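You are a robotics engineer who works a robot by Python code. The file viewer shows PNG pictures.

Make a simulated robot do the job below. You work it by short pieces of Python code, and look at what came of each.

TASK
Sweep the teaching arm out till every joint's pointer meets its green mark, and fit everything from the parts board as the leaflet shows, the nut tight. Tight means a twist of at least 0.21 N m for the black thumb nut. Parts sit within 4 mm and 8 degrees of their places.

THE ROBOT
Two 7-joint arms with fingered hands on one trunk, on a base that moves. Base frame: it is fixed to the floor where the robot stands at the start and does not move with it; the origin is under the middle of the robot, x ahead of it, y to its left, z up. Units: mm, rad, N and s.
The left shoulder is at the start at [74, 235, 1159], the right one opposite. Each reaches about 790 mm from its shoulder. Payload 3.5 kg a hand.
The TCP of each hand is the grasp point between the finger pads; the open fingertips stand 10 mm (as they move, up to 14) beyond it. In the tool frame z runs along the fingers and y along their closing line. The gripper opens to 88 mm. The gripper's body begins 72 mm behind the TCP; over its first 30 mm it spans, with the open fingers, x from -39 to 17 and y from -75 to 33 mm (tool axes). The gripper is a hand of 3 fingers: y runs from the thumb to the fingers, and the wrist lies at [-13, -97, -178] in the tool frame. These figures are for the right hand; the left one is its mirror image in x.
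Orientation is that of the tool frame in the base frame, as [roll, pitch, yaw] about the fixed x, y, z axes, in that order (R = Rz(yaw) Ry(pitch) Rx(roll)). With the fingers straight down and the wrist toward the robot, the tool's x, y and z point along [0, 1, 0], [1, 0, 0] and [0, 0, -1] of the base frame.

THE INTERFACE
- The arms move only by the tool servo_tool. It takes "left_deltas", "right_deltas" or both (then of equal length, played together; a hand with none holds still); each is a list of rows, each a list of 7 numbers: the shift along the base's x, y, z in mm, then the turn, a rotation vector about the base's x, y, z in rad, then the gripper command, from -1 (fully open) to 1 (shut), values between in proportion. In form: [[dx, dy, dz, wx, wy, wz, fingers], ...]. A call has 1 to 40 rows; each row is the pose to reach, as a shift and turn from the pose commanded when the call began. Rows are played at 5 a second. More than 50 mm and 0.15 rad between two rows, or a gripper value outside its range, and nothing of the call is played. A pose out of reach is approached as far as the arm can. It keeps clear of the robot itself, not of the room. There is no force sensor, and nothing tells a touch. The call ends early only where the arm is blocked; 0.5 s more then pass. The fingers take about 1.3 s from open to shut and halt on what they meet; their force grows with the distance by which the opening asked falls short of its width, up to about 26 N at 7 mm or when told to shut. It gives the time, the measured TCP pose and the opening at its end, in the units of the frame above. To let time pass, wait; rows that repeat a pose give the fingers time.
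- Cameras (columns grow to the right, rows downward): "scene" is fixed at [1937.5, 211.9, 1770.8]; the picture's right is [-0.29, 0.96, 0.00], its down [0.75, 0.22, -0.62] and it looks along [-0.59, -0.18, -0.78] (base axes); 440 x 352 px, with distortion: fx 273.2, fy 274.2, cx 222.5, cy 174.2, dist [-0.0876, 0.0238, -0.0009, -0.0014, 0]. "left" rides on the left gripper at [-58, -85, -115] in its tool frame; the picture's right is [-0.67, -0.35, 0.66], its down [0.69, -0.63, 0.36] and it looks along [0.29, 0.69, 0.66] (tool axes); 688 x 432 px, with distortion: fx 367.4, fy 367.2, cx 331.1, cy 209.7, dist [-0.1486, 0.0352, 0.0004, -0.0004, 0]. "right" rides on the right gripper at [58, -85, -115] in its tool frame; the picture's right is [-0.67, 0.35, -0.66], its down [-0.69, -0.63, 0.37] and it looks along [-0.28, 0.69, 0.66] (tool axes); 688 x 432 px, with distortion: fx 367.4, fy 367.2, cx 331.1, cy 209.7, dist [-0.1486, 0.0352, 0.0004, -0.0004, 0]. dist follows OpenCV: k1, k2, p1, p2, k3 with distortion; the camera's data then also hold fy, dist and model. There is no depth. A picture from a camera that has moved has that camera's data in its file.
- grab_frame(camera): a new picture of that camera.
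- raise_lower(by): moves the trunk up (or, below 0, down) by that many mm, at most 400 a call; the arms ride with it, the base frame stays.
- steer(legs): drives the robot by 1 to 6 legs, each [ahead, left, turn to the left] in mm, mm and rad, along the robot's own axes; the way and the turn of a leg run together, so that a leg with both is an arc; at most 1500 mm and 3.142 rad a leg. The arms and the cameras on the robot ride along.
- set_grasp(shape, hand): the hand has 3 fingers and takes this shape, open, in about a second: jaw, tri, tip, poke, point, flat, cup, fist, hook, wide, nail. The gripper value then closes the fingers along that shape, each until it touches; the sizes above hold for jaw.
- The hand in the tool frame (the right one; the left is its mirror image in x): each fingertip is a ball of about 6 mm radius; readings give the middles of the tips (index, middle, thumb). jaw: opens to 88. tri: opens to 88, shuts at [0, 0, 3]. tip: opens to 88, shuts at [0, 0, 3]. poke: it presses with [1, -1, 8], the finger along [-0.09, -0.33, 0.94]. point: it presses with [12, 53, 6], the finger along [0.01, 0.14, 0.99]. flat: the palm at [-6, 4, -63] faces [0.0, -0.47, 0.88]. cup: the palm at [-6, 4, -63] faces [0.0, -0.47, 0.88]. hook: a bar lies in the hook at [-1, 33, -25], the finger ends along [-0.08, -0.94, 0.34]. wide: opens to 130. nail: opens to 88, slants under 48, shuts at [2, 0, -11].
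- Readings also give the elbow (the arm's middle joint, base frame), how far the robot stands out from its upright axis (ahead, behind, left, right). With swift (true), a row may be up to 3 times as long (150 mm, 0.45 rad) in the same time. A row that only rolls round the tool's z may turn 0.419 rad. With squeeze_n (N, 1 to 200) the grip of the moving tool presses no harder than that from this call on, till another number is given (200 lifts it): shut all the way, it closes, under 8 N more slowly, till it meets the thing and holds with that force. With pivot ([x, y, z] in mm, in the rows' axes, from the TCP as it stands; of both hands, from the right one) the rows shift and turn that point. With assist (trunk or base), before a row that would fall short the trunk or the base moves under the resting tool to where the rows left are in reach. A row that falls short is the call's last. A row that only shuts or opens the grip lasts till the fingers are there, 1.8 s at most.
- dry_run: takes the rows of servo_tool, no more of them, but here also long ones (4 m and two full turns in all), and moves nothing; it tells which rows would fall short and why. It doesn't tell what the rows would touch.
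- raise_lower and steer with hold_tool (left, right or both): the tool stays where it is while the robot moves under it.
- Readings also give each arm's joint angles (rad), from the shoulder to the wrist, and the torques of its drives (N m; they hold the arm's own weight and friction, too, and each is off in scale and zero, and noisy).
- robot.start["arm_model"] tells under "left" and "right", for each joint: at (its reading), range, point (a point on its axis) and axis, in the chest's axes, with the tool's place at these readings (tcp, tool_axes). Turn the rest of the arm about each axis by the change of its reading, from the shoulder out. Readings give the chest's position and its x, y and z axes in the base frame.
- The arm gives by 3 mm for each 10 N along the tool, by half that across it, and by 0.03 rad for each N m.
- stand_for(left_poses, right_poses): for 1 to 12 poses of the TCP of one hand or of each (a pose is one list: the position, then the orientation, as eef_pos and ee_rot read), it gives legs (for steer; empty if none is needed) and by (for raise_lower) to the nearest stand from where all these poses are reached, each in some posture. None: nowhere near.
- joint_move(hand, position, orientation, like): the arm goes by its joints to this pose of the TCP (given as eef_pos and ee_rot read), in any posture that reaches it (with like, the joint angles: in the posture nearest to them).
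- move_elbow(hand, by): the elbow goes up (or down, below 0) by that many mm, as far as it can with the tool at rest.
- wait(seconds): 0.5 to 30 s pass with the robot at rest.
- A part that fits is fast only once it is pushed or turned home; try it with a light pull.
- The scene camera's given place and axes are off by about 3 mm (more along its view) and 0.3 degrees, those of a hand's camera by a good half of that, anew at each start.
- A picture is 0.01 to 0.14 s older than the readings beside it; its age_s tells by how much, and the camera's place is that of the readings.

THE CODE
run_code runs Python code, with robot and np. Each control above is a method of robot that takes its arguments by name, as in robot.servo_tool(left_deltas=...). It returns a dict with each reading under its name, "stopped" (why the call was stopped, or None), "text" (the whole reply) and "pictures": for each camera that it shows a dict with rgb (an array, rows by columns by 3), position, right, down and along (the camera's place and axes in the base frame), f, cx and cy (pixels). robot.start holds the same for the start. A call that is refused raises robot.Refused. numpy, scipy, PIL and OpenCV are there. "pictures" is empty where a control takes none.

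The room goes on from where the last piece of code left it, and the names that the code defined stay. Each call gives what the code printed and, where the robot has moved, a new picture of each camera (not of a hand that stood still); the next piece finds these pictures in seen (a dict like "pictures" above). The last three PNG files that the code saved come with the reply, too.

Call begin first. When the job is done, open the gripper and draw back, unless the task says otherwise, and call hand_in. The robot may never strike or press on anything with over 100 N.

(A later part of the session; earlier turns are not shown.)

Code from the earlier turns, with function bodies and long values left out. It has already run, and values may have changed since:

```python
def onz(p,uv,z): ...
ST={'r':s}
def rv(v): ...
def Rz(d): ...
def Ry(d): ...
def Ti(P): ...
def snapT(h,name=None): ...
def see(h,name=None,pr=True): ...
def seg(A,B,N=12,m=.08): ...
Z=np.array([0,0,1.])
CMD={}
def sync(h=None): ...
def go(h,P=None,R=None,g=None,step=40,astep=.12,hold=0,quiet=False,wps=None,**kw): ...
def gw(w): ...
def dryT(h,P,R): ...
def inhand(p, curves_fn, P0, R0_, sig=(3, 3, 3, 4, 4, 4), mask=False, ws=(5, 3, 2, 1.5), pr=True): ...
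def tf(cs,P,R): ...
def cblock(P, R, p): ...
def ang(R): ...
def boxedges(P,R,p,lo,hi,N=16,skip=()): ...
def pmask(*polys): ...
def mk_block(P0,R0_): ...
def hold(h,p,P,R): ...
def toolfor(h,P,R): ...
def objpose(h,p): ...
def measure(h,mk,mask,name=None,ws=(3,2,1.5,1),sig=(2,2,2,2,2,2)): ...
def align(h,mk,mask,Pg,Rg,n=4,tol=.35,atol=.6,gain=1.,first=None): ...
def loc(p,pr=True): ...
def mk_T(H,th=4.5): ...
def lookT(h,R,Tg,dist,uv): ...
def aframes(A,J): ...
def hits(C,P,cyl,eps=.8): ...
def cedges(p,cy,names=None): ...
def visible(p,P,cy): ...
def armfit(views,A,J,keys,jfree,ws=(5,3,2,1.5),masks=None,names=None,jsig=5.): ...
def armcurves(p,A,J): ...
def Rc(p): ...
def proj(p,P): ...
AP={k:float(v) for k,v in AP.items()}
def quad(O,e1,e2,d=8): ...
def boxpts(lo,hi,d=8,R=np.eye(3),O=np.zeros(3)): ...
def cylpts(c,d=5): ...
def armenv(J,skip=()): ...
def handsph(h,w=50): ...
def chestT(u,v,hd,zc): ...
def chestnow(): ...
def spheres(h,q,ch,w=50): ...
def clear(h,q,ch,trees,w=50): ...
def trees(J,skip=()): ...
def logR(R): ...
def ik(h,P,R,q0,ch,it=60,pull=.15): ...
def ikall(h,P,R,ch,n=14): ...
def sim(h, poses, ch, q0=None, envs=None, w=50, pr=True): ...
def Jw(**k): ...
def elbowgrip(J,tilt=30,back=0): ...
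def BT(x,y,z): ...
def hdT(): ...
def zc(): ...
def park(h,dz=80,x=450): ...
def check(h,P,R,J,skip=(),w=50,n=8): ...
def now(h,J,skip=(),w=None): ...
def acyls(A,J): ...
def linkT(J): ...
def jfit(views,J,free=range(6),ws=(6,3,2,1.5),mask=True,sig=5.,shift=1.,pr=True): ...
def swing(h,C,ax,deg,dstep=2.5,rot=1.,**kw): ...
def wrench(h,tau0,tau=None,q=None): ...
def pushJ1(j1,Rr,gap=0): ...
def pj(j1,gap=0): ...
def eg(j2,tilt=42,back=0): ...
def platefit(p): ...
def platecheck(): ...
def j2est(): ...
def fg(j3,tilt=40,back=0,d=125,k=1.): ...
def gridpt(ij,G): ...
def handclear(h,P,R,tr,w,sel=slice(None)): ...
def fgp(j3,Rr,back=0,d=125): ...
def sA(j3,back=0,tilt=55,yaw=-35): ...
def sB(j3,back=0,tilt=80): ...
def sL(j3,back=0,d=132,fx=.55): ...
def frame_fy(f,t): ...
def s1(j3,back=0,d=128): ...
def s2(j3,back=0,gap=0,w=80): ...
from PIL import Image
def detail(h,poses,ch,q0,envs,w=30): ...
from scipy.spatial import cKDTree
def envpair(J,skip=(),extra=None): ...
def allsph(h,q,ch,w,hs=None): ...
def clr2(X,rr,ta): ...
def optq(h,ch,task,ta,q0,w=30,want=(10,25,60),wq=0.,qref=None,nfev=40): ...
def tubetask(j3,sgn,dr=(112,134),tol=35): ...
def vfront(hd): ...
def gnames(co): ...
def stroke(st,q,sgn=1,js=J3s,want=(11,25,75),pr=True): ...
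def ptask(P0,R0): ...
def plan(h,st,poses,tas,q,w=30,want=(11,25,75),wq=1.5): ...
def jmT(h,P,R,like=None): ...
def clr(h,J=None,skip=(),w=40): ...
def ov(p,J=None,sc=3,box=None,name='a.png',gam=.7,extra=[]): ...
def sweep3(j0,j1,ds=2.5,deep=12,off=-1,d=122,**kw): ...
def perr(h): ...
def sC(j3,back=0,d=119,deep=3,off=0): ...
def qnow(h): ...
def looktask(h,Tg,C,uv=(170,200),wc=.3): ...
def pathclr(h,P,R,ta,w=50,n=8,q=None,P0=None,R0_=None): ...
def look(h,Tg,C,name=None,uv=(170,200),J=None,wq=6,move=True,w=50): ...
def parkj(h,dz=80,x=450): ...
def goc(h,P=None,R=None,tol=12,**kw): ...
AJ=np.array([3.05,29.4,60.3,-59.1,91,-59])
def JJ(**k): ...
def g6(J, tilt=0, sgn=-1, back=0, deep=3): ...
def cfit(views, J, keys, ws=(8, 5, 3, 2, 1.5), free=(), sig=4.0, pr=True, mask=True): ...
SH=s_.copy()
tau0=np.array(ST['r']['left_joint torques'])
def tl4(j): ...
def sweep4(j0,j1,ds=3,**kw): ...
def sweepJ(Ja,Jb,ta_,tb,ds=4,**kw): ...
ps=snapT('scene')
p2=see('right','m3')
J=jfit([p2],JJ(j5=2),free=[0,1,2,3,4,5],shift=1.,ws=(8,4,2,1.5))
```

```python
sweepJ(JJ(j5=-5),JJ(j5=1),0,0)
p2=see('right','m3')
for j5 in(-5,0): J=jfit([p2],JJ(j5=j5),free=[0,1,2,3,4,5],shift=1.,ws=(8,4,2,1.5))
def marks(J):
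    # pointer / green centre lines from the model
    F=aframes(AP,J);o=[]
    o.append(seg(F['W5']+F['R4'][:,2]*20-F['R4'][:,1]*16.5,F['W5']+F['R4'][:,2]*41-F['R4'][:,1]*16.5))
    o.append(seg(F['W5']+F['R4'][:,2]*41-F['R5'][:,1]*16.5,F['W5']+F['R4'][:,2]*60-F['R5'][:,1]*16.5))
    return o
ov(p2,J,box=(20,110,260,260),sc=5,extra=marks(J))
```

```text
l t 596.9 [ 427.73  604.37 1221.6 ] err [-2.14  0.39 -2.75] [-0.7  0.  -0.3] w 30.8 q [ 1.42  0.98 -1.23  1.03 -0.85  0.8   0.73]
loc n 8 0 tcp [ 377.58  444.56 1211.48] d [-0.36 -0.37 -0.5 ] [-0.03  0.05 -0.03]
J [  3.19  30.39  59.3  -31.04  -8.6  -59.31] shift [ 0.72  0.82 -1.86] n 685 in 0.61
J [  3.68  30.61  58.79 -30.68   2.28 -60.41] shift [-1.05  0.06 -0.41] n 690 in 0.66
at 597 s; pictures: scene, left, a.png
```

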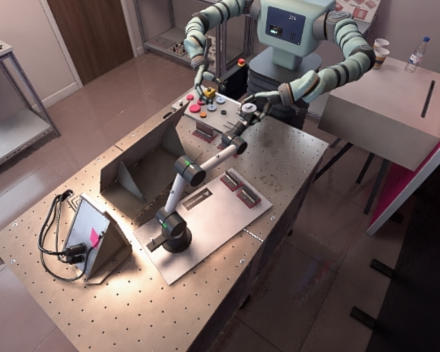

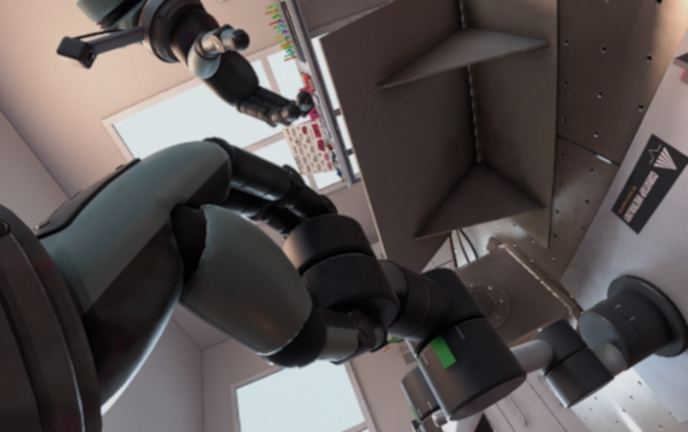

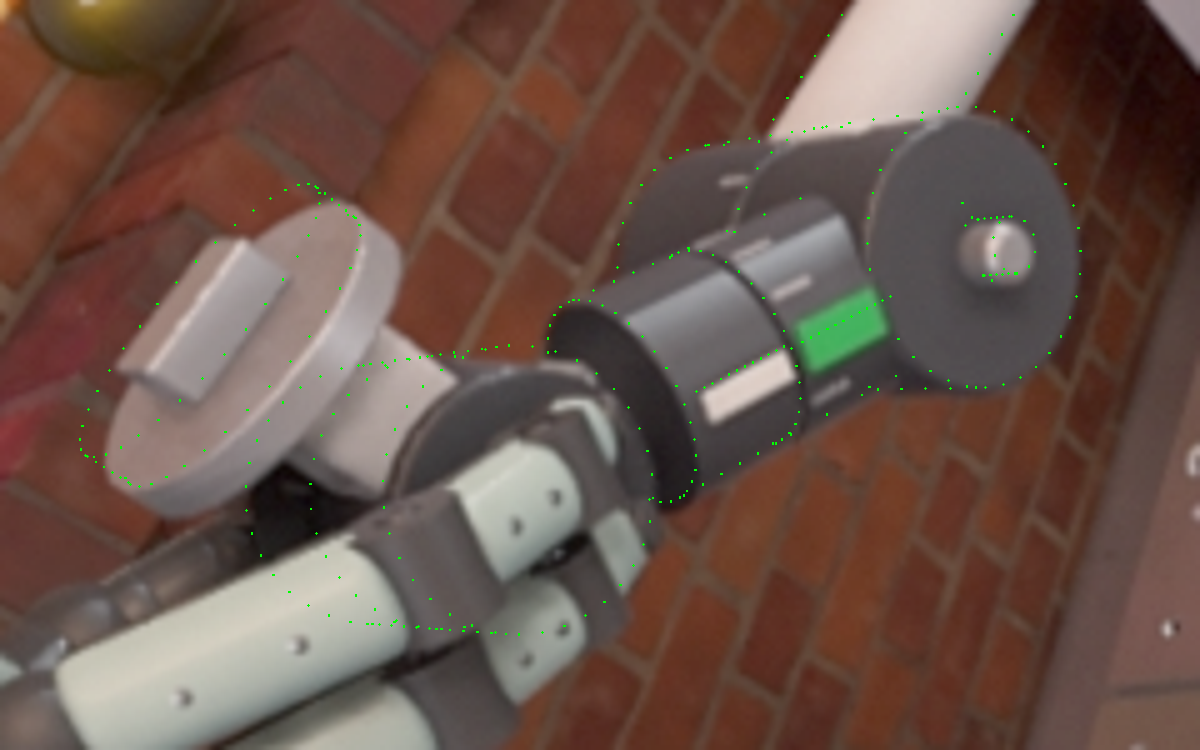

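```python
import cv2
from scipy import ndimage
def jgeo(J,k):
    # centre of the seam, axis (from green half to pointer half), direction of the green mark, radius
    F=aframes(AP,J);y=F['R1'][:,1];R0p=Rz(-13.67)
    if k==1: return F['O']+Z*AP['hs'],Z,-R0p[:,1],AP['rb']
    if k==2: return F['S'],-y,F['R1']@Ry(-30)@[1,0,0],AP['r2']
    if k==3: return F['E'],y,F['R2']@Ry(-60)@[1,0,0],AP['r3']
    if k==4: return F['W'],-y,F['R3']@Ry(-60)@[1,0,0],AP['r4']
    if k==5: return F['W5']+F['R4'][:,2]*AP['d5'],F['R4'][:,2],-F['R4'][:,1],AP['r5']
    if k==6: return F['W6'],-F['R5'][:,1],F['R5']@Ry(-30)@[1,0,0],AP['r6']
def gauge(p,J,k,sh=np.zeros(3),save=None,span=50):
    C,ax,e1,r=jgeo(J,k);e2=np.cross(ax,e1);an=np.radians(np.arange(-span,span+.1,.5));s=np.arange(-20,20.1,.25)
    P=C+sh+(r+.7)*(np.cos(an)[None,:,None]*e1+np.sin(an)[None,:,None]*e2)+s[:,None,None]*ax
    uv=proj(p,P.reshape(-1,3)).reshape(len(s),len(an),2).astype(np.float32);im=cv2.remap(p['rgb'],uv[...,0],uv[...,1],cv2.INTER_CUBIC).astype(float)
    g=(im[...,1]-np.maximum(im[...,0],im[...,2]))[(s>-11)&(s<-3)].mean(0);w=im.min(2)[(s>3)&(s<11)].mean(0);w=w-ndimage.grey_opening(w,size=50)
    def cen(v):
        i=v.argmax();th=v[i]*.5;lo=i;hi=i
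        while lo>0 and v[lo-1]>th: lo-=1
        while hi<len(v)-1 and v[hi+1]>th: hi+=1
        return np.degrees(an[lo]+an[hi])/2,np.degrees(an[hi]-an[lo])+.5,v[i]
    cg,cw=cen(g),cen(w);d=p['position']-C if 'position' in p else None
    print('J%d green %.1f (w %.1f, %d) pointer %.1f (w %.1f, %d) -> off %.1f about axis'%(k,*cg,*cw,cw[0]-cg[0]),'view ang %.0f'%np.degrees(np.arctan2(d@e2,d@e1)))
    if save: Image.fromarray((255*(np.clip(im,0,255)/255)**.7).astype(np.uint8)).resize((len(an)*3,len(s)*3)).save(save)
    return cw[0]-cg[0]
J[4]=-4.5
gauge(p2,J,5,save='b.png');gauge(p2,J,1);gauge(p2,J,3)
sweepJ(JJ(j5=1),JJ(j5=6),0,0);p2=see('right','m3');gauge(p2,J,5,save='a.png')
```

```text
J5 green -4.0 (w 26.5, 90) pointer -7.0 (w 15.5, 133) -> off -3.0 about axis view ang 14
J1 green -0.5 (w 15.5, 63) pointer 2.5 (w 8.5, 82) -> off 3.0 about axis view ang -53
J3 green 11.0 (w 29.5, 74) pointer 9.0 (w 13.5, 64) -> off -2.0 about axis view ang -63
l t 597.9 [ 427.78  603.96 1221.7 ] err [-2.1  -0.02 -2.65] [-0.4  0.1 -0.4] w 30.3 q [ 1.39  0.99 -1.2   1.06 -0.82  0.74  0.78]
loc n 8 0 tcp [ 377.18  444.35 1211.96] d [-0.33 -0.43 -0.26] [-0.05  0.04 -0.06]
J5 green -3.0 (w 26.5, 94) pointer -3.0 (w 15.5, 134) -> off 0.0 about axis view ang 14
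at 598 s; pictures: scene, left, b.png, a.png
```

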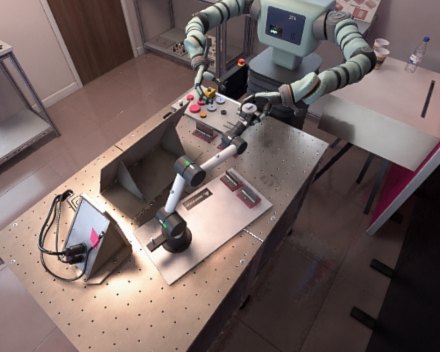

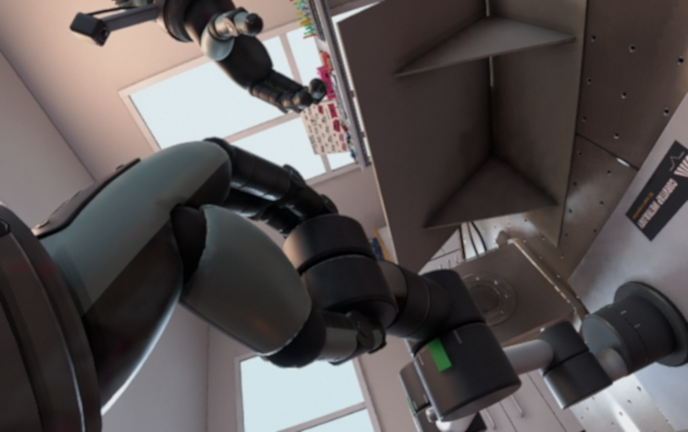

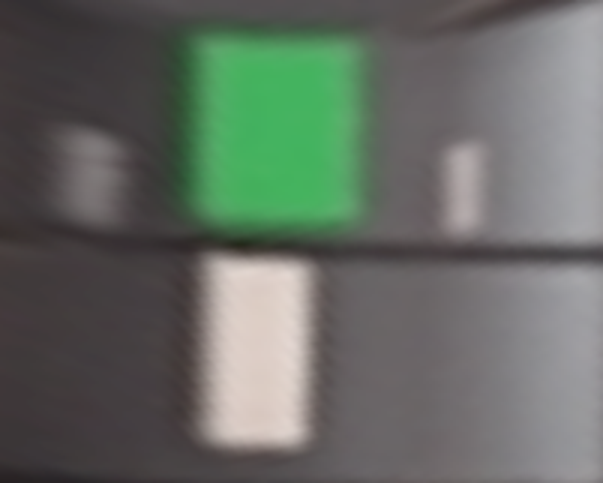

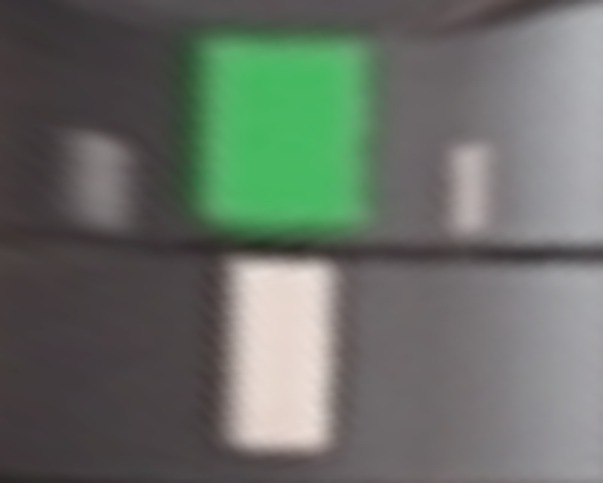

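```python
AJ[4]=2
sweepJ(JJ(j5=6),JJ(),0,0)
sweepJ(JJ(),JJ(j1=-.3),0,0,ds=.7);print(perr('left'))
p2=see('right','m3');J=jfit([p2],JJ(j1=.5,j5=0),free=[0,1,2,3,5],shift=1.,ws=(8,4,2,1.5));gauge(p2,J,1);gauge(p2,J,5)
AJ[0]=-.1
sweepJ(JJ(j1=-.3),JJ(j4=2),0,0,ds=3);print(ST['r']['left_fingertips'],perr('left'))
p2=see('right','m3');J=jfit([p2],JJ(j1=.5,j4=0,j5=0),free=[0,1,2,3,5],shift=1.,ws=(8,4,2,1.5));gauge(p2,J,1);gauge(p2,J,5);ov(p2,J,box=(0,0,400,300),sc=3)
```

```text
l t 598.5 [ 428.41  603.98 1221.5 ] err [-1.47  0.   -2.85] [-0.5  0.  -0.5] w 30.5 q [ 1.42  0.98 -1.22  1.04 -0.84  0.79  0.73]
l t 599.9 [ 430.74  620.01 1222.2 ] err [-2.23 -3.52 -2.15] [-0.4  0.1 -0.1] w 30.5 q [ 1.41  0.95 -1.19  0.9  -0.83  0.96  0.56]
[-1.55 -3.87 -2.15]
loc n 8 0 tcp [ 376.8   443.19 1212.69] d [-0.11 -0.4  -0.49] [-0.04  0.01 -0.05]
J [  0.77  30.57  58.9  -31.64   0.   -59.44] shift [-0.36 -0.08 -0.45] n 692 in 0.66
J1 green 0.5 (w 15.5, 63) pointer 1.2 (w 9.0, 95) -> off 0.7 about axis view ang -53
J5 green -4.5 (w 26.5, 89) pointer -5.2 (w 16.0, 127) -> off -0.8 about axis view ang 14
l t 602.3 [ 419.12  624.85 1179.3 ] err [-2.65 -0.22  0.18] [-0.   0.1 -0.3] w 30.4 q [ 0.92  0.85 -0.65  1.09 -0.63  0.74 -0.16]
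[[-6.1, 22.8, 2.9], [8.8, 24.2, 4.3], [0.8, -24.4, 2.1]] [-2.52 -0.84  0.18]
loc n 8 0 tcp [ 377.55  443.59 1211.96] d [-1.18 -1.06  0.18] [-0.07  0.09 -0.02]
J [  0.31  30.32  59.31  -0.77   0.   -63.19] shift [ 1.34  0.76 -2.59] n 705 in 0.63
J1 green -0.2 (w 15.0, 65) pointer 0.5 (w 9.5, 104) -> off 0.7 about axis view ang -53
J5 green -8.0 (w 30.5, 90) pointer -7.0 (w 17.5, 132) -> off 1.0 about axis view ang 30
at 602 s; pictures: scene, left, a.png
```

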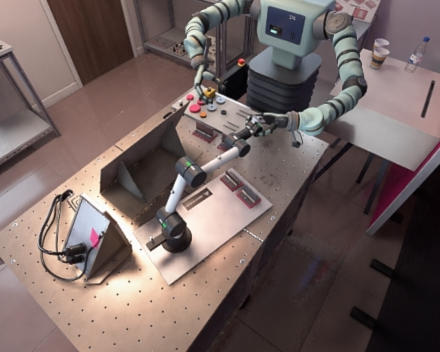

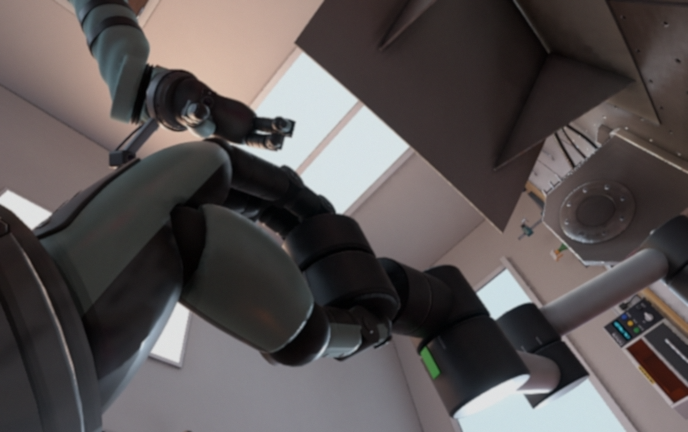

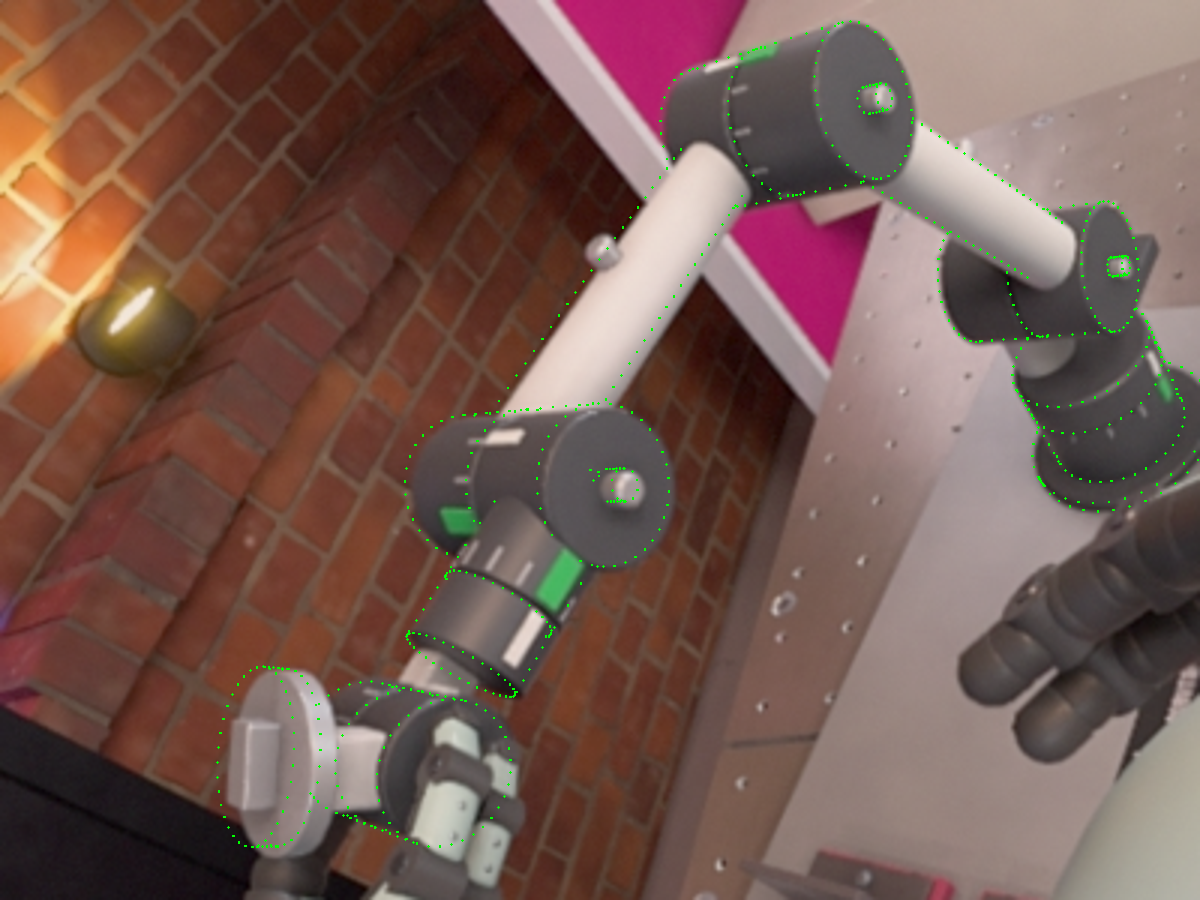

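```python
AJ=np.array([.5,30,59.7,-.3,.5,-61])
goc('left',*g6(JJ(j5=2,j1=-.1),0),g=gw(62));go('left',g=gw(62),hold=2)
goc('left',*g6(JJ(j5=2,j1=-.1),0,back=70),step=20)
def gF(J,tilt=0,back=0,r=33):
    F=aframes(AP,J);z=-F['R6'][:,2];y=-F['R6'][:,1];R=rv(-F['R1'][:,1]*np.radians(tilt))@np.stack([np.cross(y,z),y,z],1)
    return F['W6']+F['R6'][:,2]*r+SH-R[:,2]*back,R
def tl6(j): return float(np.interp(j,[-60,30],[12,-12]))
js=[-61,-61,-45,-30,-15,0,15,30];poses=[gF(JJ(j6=j),tl6(j),60 if i==0 else 0) for i,j in enumerate(js)]
print(poses[0][1][:,2],poses[-1][1][:,2])
oo=plan('left',None,poses,[cKDTree(armenv(JJ(j6=j),('fl',))) for j in js],qnow('left'),w=41,want=(5,20,60),wq=3)
p=see('left','m4');p2=see('right','m3');J,s_=cfit([p,p2],AJ,['w6+','w6-','fl','r5b','r5a'],free=[5]);ov(p2,J,box=(0,100,300,330),sc=4)
```

```text
l t 603.0 [ 419.76  623.7  1180.2 ] err [-0.3  -1.78 -1.38] [-0.1 -0.1 -0.1] w 38.9 q [ 0.93  0.88 -0.68  1.12 -0.63  0.71 -0.1 ]
l t 603.7 [ 418.49  624.51 1181.1 ] err [-1.56 -0.97 -0.48] [-0.3 -0.1 -0.3] w 63.3 q [ 0.93  0.88 -0.68  1.12 -0.63  0.71 -0.1 ]
l t 605.1 [ 349.01  641.88 1184.4 ] err [-3.06 -0.27  2.08] [-0.2 -0.2 -0.1] w 63.3 q [ 0.71  1.07 -0.6   1.5  -0.56  0.56 -0.01]
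[ 0.63 -0.16 -0.76] [ 0.93 -0.21  0.3 ]
0 [ 363.  636. 1256.] t0.0 env (292, 414) arm (62, 123) [ 1.55  1.09 -1.25  1.05 -1.11  1.28  0.92]
1 [ 401.  626. 1211.] t0.1 env (252, 369) arm (3, 64) [ 1.52  0.91 -1.27  0.79 -1.1   1.31  0.77]
2 [ 394.  628. 1205.] t0.0 env (249, 364) arm (3, 64) [ 1.36  1.05 -1.14  1.1  -1.02  1.    0.79]
3 [ 389.  629. 1198.] t0.0 env (244, 338) arm (4, 64) [ 1.2   1.11 -1.01  1.26 -0.95  0.78  0.69]
4 [ 386.  630. 1190.] t0.0 env (238, 301) arm (5, 65) [ 1.    1.08 -0.83  1.35 -0.88  0.64  0.49]
5 [ 384.  630. 1182.] t0.0 env (219, 257) arm (5, 65) [ 0.82  0.98 -0.62  1.36 -0.83  0.61  0.21]
6 [ 385.  630. 1173.] t0.0 env (188, 206) arm (5, 65) [ 0.7   0.83 -0.44  1.31 -0.8   0.68 -0.12]
7 [ 388.  629. 1165.] t0.0 env (161, 164) arm (5, 66) [ 0.66  0.67 -0.3   1.19 -0.78  0.84 -0.49]
loc n 0 0 tcp [ 349.85  641.01 1183.21] d [0. 0. 0.] [0. 0. 0.]
loc n 8 0 tcp [ 377.88  444.34 1212.17] d [-0.38 -1.15 -1.51] [-0.11  0.05 -0.08]
J [  0.5   30.    59.7   -0.3    0.5  -62.93] shift [ 1.61  4.61 -3.84] n 335 in 0.55
at 605 s; pictures: scene, left, a.png
```

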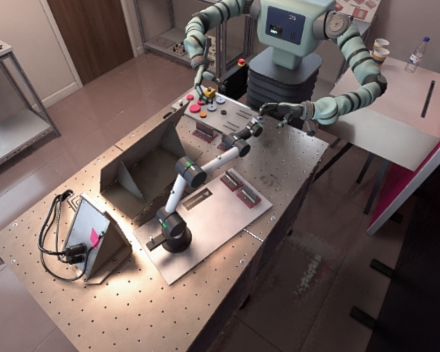

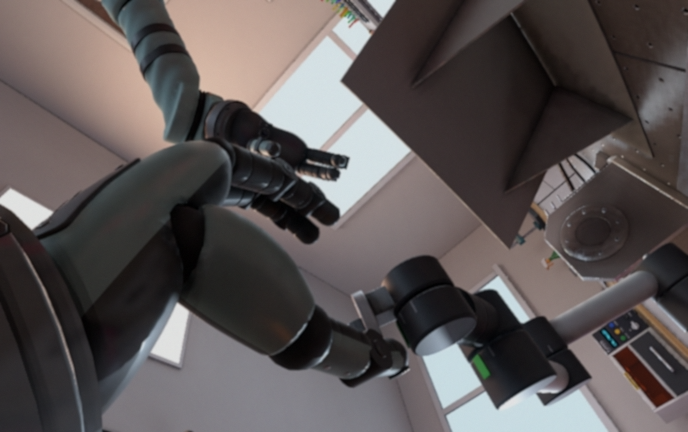

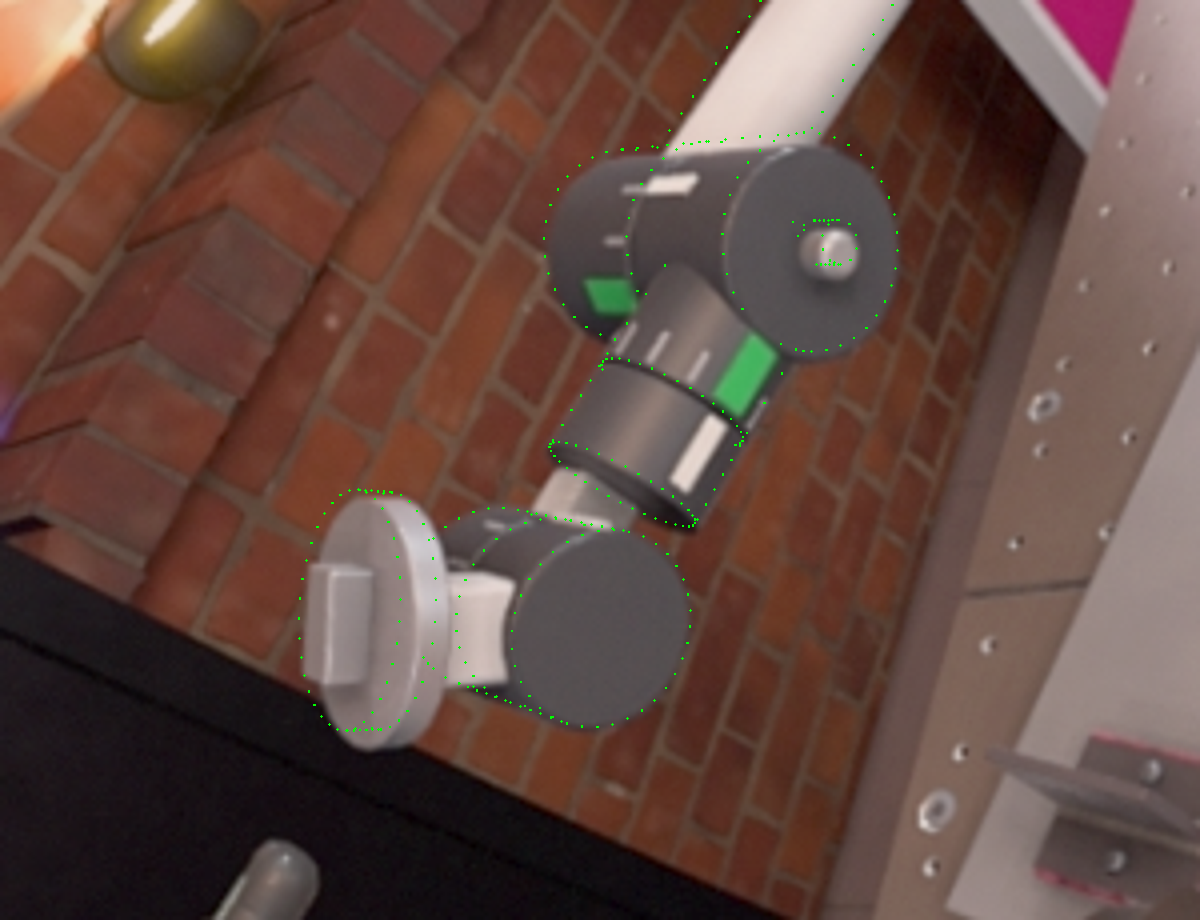

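```python
ta=cKDTree(armenv(AJ));P,R=gF(AJ,12,60)
Pm=CMD['left'][0]+[-25,5,40]
goc('left',Pm,quiet=True)
pc,_=pathclr('left',P,R,ta,w=62);print(pc)
if pc[1:5].min()>15 and pc[0]<3:
    goc('left',P,R);p=see('left','m5');p2=see('right','m3');ov(p,box=(250,150,560,430),sc=3.5,gam=.5)
```

```text
[  0.   265.73 312.75  42.81  98.77   0.89]
l t 608.0 [ 363.03  634.94 1255.2 ] err [-0.46 -0.72 -1.13] [-0.1 -0.1 -0.3] w 63.3 q [ 1.63  1.11 -1.41  1.06 -0.97  1.23  0.87]
loc n 3 0 tcp [ 361.44  634.64 1255.12] d [-0.19 -0.17  0.18] [-0.03  0.03  0.01]
loc n 8 0 tcp [ 377.88  443.19 1211.77] d [-0.19 -0.31 -1.62] [-0.05  0.02 -0.02]
at 608 s; pictures: scene, left, a.png
```

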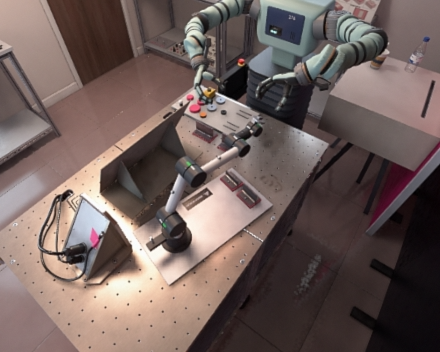

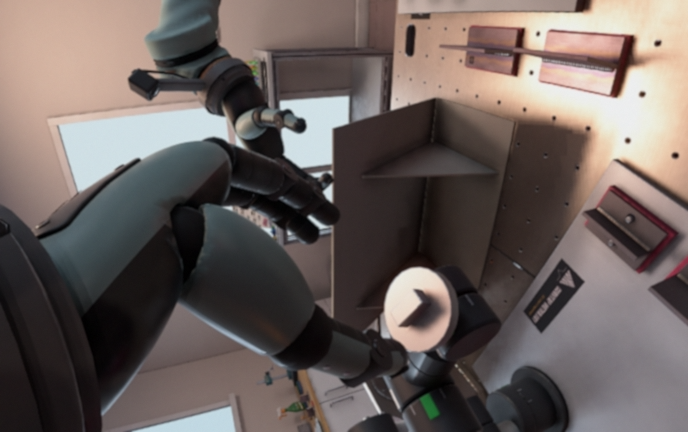

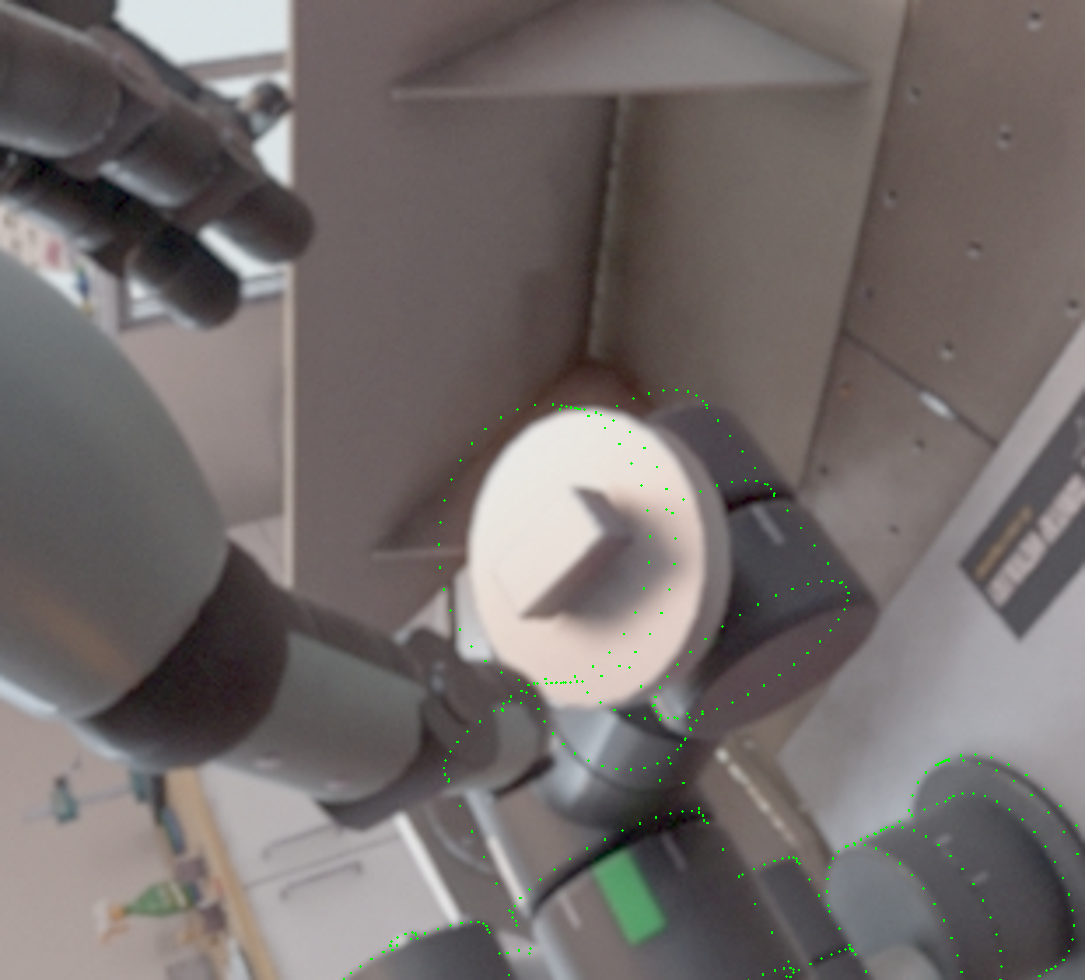

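```python
for dfl,rfl in[(37.9,20.6),(36,21),(36,22)]:
    AP['dfl'],AP['rfl']=dfl,rfl;J,s_=cfit([p,p2],AJ,['w6+','w6-','fl'],free=[5],ws=(12,8,5,3,2,1.5))
cfit([p2],AJ,['wr+','wr-','wrpin'],ws=(8,5,3,2,1.5));cfit([p2],AJ,['el+','el-','elpin'],ws=(8,5,3,2,1.5))
def ovs(p,J,s_,**kw):
    q=dict(p);q['position']=p['position']-s_;ov(q,J,**kw)
ovs(p,J,s_,box=(330,220,530,400),sc=4,gam=.5);ovs(p2,J,s_,box=(50,160,220,310),sc=5,name='b.png')
```

```text
J [  0.5   30.    59.7   -0.3    0.5  -56.95] shift [ 1.79  4.2  -3.73] n 238 in 0.51
J [  0.5   30.    59.7   -0.3    0.5  -59.01] shift [ 1.38  4.48 -3.55] n 255 in 0.54
J [  0.5   30.    59.7   -0.3    0.5  -60.02] shift [ 1.15  4.22 -3.09] n 272 in 0.60
J [  0.5  30.   59.7  -0.3   0.5 -61. ] shift [-0.71  1.1  -1.96] n 102 in 0.76
J [  0.5  30.   59.7  -0.3   0.5 -61. ] shift [-9.49 -3.97  2.89] n 113 in 0.62
at 608 s; pictures: a.png, b.png
```

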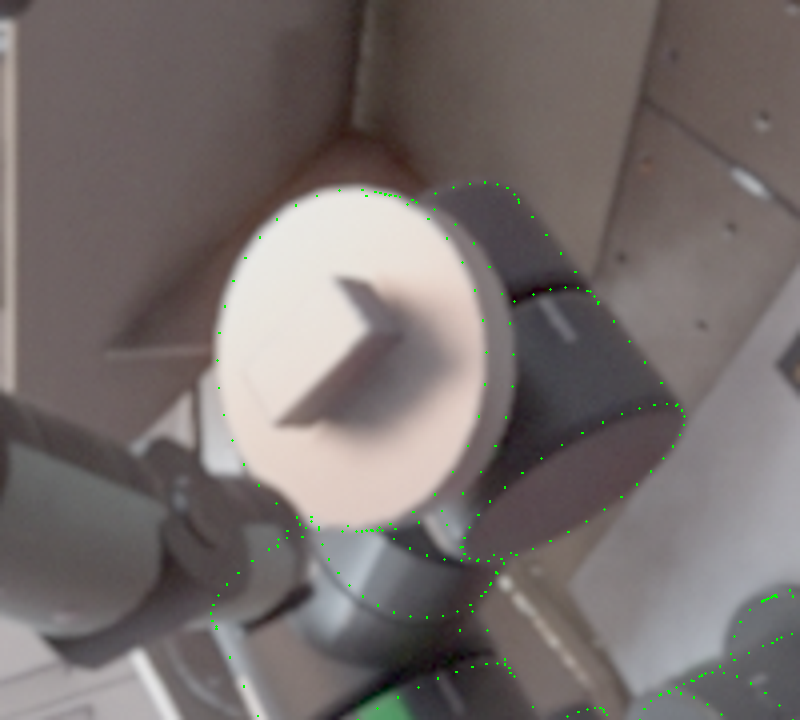

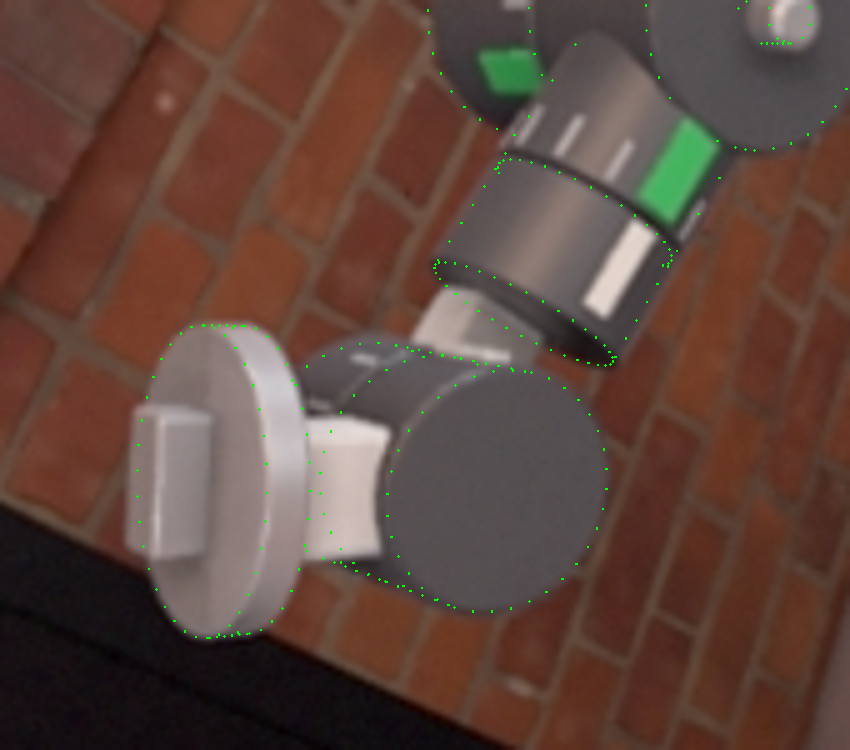

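```python
SH=np.array([1.2,4.2,-3.1]);AJ[5]=-60
sync('left');goc('left',*gF(AJ,12,25,r=30),step=15,quiet=True);sync('left');goc('left',*gF(AJ,12,0,r=30),step=10)
go('left',g=1,squeeze_n=20);print(ST['r']['left_fingertips'])
def sweep6(j0,j1,ds=3,**kw):
    n=int(np.ceil(abs(j1-j0)/ds));return go('left',wps=[(*gF(JJ(j6=j),tl6(j),r=30),None) for j in np.linspace(j0,j1,n+1)[1:]],**kw)
sweep6(-60,-27);print(ST['r']['left_fingertips'],perr('left'))
p2=see('right','m3');J=jfit([p2],JJ(j1=0,j6=-31),free=[0,1,2,3,4,5],shift=1.,ws=(8,4,2,1.5));ov(p2,J,box=(0,100,300,330),sc=4)
```

```text
l t 610.1 [ 400.52  628.89 1209.9 ] err [-1.88 -0.13  2.18] [ 0.2 -0.   0.2] w 63.3 q [ 1.56  0.94 -1.4   0.82 -0.95  1.24  0.74]
l t 611.6 [ 400.56  628.8  1209.8 ] err [-1.85 -0.22  2.08] [ 0.2 -0.   0.2] w 37.2 q [ 1.56  0.94 -1.4   0.82 -0.95  1.24  0.74]
[[-4.8, 23.3, 3.8], [9.1, 23.7, 2.6], [-0.3, -26.3, 3.5]]
l t 614.3 [ 387.88  630.14 1196.4 ] err [-2.95 -1.47  0.92] [0.1 0.  0. ] w 16.9 q [ 1.23  1.13 -1.11  1.27 -0.78  0.71  0.58]
[[-4.2, 5.4, 0.4], [8.9, 13.7, 2.2], [-1.6, -1.4, -3.3]] [-2.54 -2.11  0.92]
loc n 8 0 tcp [ 377.05  442.78 1212.72] d [-1.07 -1.14 -0.69] [-0.1   0.11 -0.08]
J [ -0.15  30.45  59.35  -4.54   3.   -29.63] shift [ 0.74  0.32 -1.98] n 738 in 0.64
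at 614 s; pictures: scene, left, a.png
```

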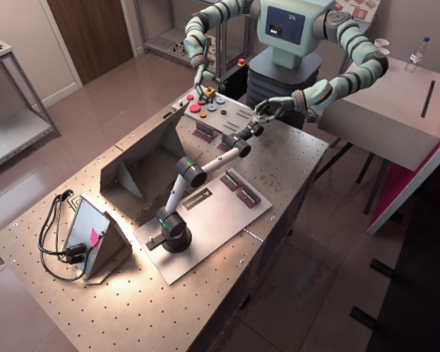

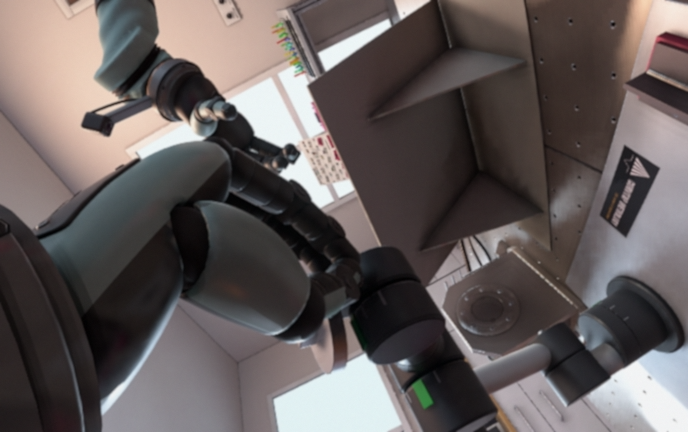

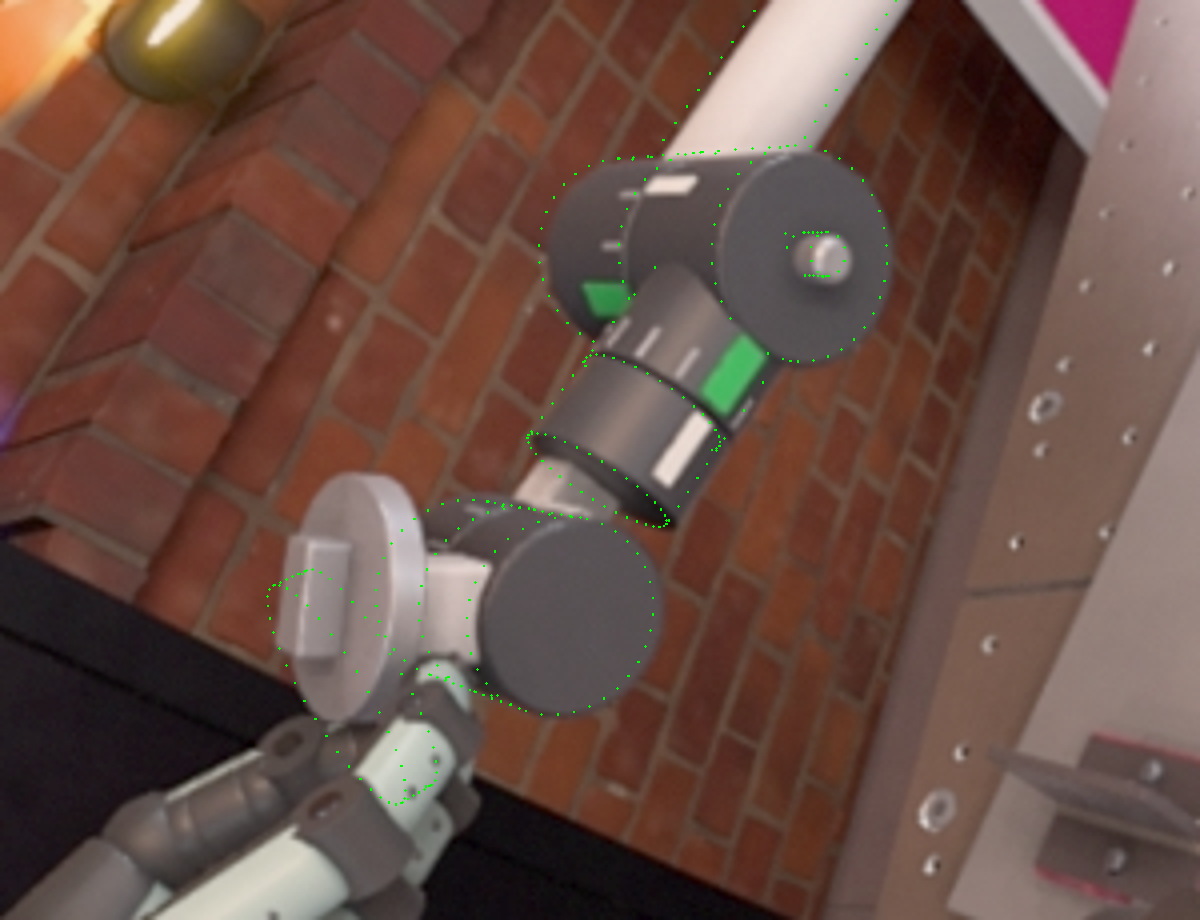

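```python
go('left',g=gw(70),squeeze_n=26)
sync('left');P,R=CMD['left'];goc('left',P-R[:,2]*75,step=20)
p=see('left','m5');p2=see('right','m3')
AJ=np.array([0,30,60,-4,0,-60.]);J=jfit([p2,p],AJ,free=[0,1,2,3,4,5],shift=1.,ws=(8,4,2,1.5));ov(p2,J,box=(0,100,300,330),sc=4)
gauge(p2,J,1);gauge(p2,J,5)
def gF(J,tilt=0,back=0,r=30):
    F=aframes(AP,J);z=-F['R6'][:,2];y=F['R6'][:,0];R=rv(-F['R1'][:,1]*np.radians(tilt))@np.stack([np.cross(y,z),y,z],1)
    return F['W6']+F['R6'][:,2]*r+SH-R[:,2]*back,R
js=[-61,-61,-45,-30,-15,0,15,30];poses=[gF(JJ(j6=j),tl6(j),60 if i==0 else 0) for i,j in enumerate(js)]
print(poses[0][1][:,1],poses[-1][1][:,1])
for q0 in([1.37,1.14,-1.02,1.62,.74,-.79,1.32],[1.37,1.14,-1.02,1.62,-2.4,.79,-1.8]):
    oo=plan('left',None,poses,[cKDTree(armenv(JJ(j6=j),('fl',))) for j in js],q0,w=44,want=(5,20,60),wq=3)
```

```text
l t 615.9 [ 389.32  630.58 1195.7 ] err [-1.51 -1.04  0.22] [0.2 0.1 0.3] w 70.4 q [ 1.23  1.13 -1.11  1.27 -0.78  0.7   0.58]
l t 617.3 [ 321.    645.71 1226.2 ] err [-1.85 -0.31 -0.61] [ 0.   0.1 -0.3] w 70.4 q [ 1.19  1.38 -1.08  1.61 -0.75  0.61  0.71]
loc n 2 0 tcp [ 320.2   646.13 1226.68] d [-0.37  0.12  0.66] [-0.12 -0.01 -0.01]
loc n 8 0 tcp [ 377.71  444.32 1212.21] d [-1.08 -1.69 -1.78] [-0.17  0.1   0.03]
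J [ -0.85  30.23  60.39  -5.22  -1.77 -58.97] shift [ 0.8   0.52 -0.88] n 1192 in 0.65
J1 green 0.5 (w 15.5, 66) pointer 0.2 (w 9.0, 108) -> off -0.2 about axis view ang -53
J5 green -3.7 (w 29.0, 94) pointer -4.2 (w 17.0, 138) -> off -0.5 about axis view ang 28
[ 0.78 -0.19  0.6 ] [-0.24  0.06  0.97]
0 [ 370.  640. 1261.] t0.0 env (301, 383) arm (62, 120) [ 1.3   1.26 -1.06  1.7   0.92 -0.7   1.15]
1 [ 405.  631. 1213.] t0.0 env (244, 343) arm (9, 61) [ 1.24  1.12 -1.07  1.54  0.79 -0.62  1.13]
2 [ 398.  633. 1209.] t0.1 env (237, 283) arm (11, 61) [ 0.94  1.04 -0.76  1.62  0.34 -0.56  1.27]
3 [ 393.  634. 1203.] t0.0 env (229, 212) arm (12, 62) [ 0.71  0.86 -0.49  1.63 -0.04 -0.43  1.26]
4 [ 390.  635. 1196.] t0.1 env (212, 148) arm (11, 62) [ 0.56  0.58 -0.21  1.57 -0.36 -0.15  1.1 ]
5 [ 388.  636. 1188.] t0.1 env (175, 109) arm (10, 63) [ 0.52  0.3   0.04  1.45 -0.5   0.23  0.76]
6 [ 389.  635. 1180.] t0.0 env (132, 98) arm (9, 63) [ 0.56  0.16  0.18  1.26 -0.52  0.63  0.43]
7 [ 391.  635. 1173.] t0.1 env (94, 94) arm (8, 63) [ 0.66  0.13  0.25  0.97 -0.53  1.06  0.14]
0 [ 370.  640. 1261.] t0.0 env (301, 398) arm (62, 120) [ 1.49  1.31 -1.34  1.71 -2.61  0.6  -2.14]
1 [ 405.  631. 1213.] t0.0 env (244, 348) arm (9, 61) [ 1.39  1.17 -1.31  1.55 -2.72  0.53 -2.08]
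2 [ 398.  633. 1209.] t13.4 env (237, 225) arm (11, 61) [ 0.77  0.8  -0.34  1.59 -2.74  0.64 -2.88]
3 [ 393.  634. 1203.] t21.3 env (229, 185) arm (12, 60) [ 0.64  0.7  -0.25  1.58 -2.74  0.36 -2.88]
4 [ 390.  635. 1196.] t19.2 env (216, 148) arm (10, 61) [ 0.56  0.58 -0.18  1.53 -2.74  0.05 -2.88]
5 [ 388.  636. 1188.] t6.9 env (173, 121) arm (10, 62) [ 0.53  0.45 -0.13  1.43 -2.74 -0.26 -2.88]
6 [ 389.  635. 1180.] t0.0 env (132, 108) arm (9, 63) [ 0.55  0.36 -0.11  1.26 -2.7  -0.62 -2.81]
7 [ 391.  635. 1173.] t0.1 env (94, 94) arm (8, 63) [ 0.65  0.3  -0.08  0.97 -2.64 -1.05 -2.66]
at 617 s; pictures: scene, left, a.png
```

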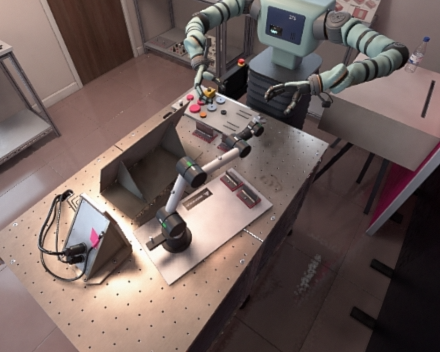

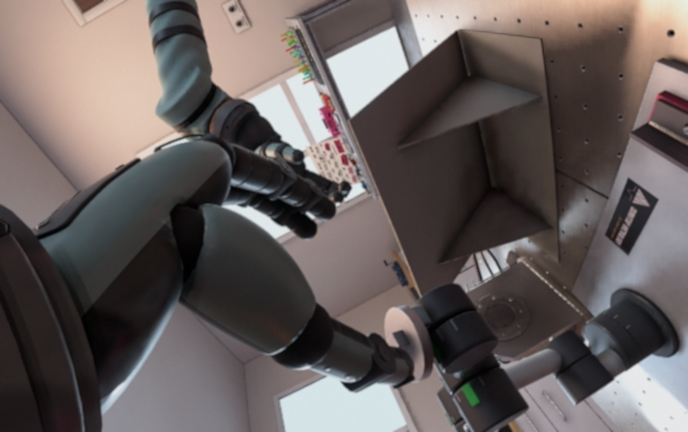

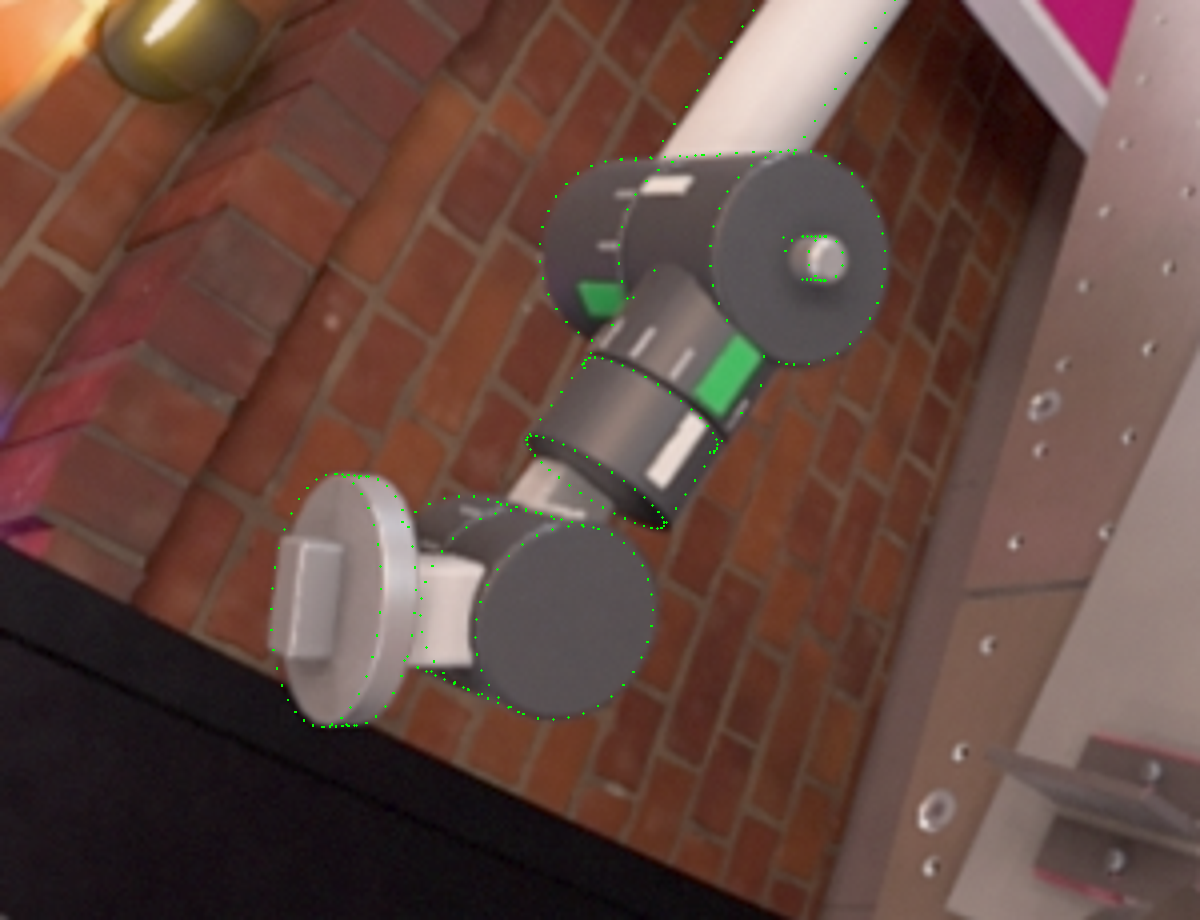

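```python
AJ=np.array([-.7,30.2,60.4,-5.2,-.5,-59.]);J,SH=cfit([p2,p],AJ,['w6+','w6-','fl'])
def tl6(j): return float(np.interp(j,[-60,30],[8,-16]))
ta=cKDTree(armenv(AJ));P,R=gF(AJ,8,70)
Pm=CMD['left'][0]+[-10,0,25];goc('left',Pm,quiet=True)
pc,_=pathclr('left',P,R,ta,w=70,n=12);print(pc,dryT('left',P,R))
if pc[1:5].min()>15 and pc[0]<3:
    goc('left',P,R,g=gw(64));p=see('left','m5');J,SH=cfit([p2,p],AJ,['w6+','w6-','fl'])
    sync('left');goc('left',*gF(AJ,8,25),step=15,quiet=True);sync('left');goc('left',*gF(AJ,8,0),step=10)
    go('left',g=1,squeeze_n=26);print(ST['r']['left_fingertips'])
    sweep6(-59,-40);print(ST['r']['left_fingertips'],perr('left'))
    p2=see('right','m3');J=jfit([p2],JJ(j6=-48),free=[0,1,2,3,4,5],shift=1.,ws=(8,4,2,1.5));ov(p2,J,box=(0,100,300,330),sc=4)
```

```text
J [ -0.7  30.2  60.4  -5.2  -0.5 -59. ] shift [ 1.06  1.46 -1.45] n 282 in 0.65
[  0.   294.68 389.91  53.05 113.12   0.18] every row is in reach
l t 621.3 [ 366.24  642.34 1271.7 ] err [ 0.01 -0.14  0.64] [ 0.1 -0.6  0.2] w 63.7 q [ 2.2   1.2  -2.32  1.67  0.29 -0.31  2.14]
loc n 0 0 tcp [ 367.37  639.76 1271.45] d [0. 0. 0.] [0. 0. 0.]
J [ -0.7  30.2  60.4  -5.2  -0.5 -59. ] shift [ 0.63  0.69 -1.14] n 248 in 0.54
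l t 624.3 [ 405.94  632.09 1212.6 ] err [ 1.71 -0.31 -1.  ] [0.1 0.2 0.1] w 63.7 q [ 1.93  1.1  -2.13  1.5   0.2  -0.32  2.16]
l t 626.5 [ 409.08  628.57 1208.  ] err [ 4.84 -3.83 -5.6 ] [ 0.3  0.6 -0.6] w 26.4 q [ 1.92  1.09 -2.13  1.5   0.19 -0.31  2.15]
[[-0.3, 17.9, 1.8], [9.9, 14.5, 1.2], [0.5, -16.5, 1.3]]
l t 628.4 [ 403.37  629.85 1204.4 ] err [ 6.89 -4.6  -3.4 ] [0.5 0.6 0. ] w 23.3 q [ 1.61  1.19 -1.78  1.61 -0.2  -0.57  2.39]
[[-7.5, 14.9, 2.0], [9.9, 15.8, 2.4], [0.9, -14.3, 1.6]] [ 7.81 -2.75 -3.4 ]
loc n 8 0 tcp [ 379.37  441.57 1211.19] d [ 0.99 -0.33 -0.31] [-0.04 -0.09 -0.05]
J [ -0.86  30.64  59.36  -7.62   1.7  -44.07] shift [ 1.19  0.8  -1.28] n 730 in 0.64
at 628 s; pictures: scene, left, a.png
```

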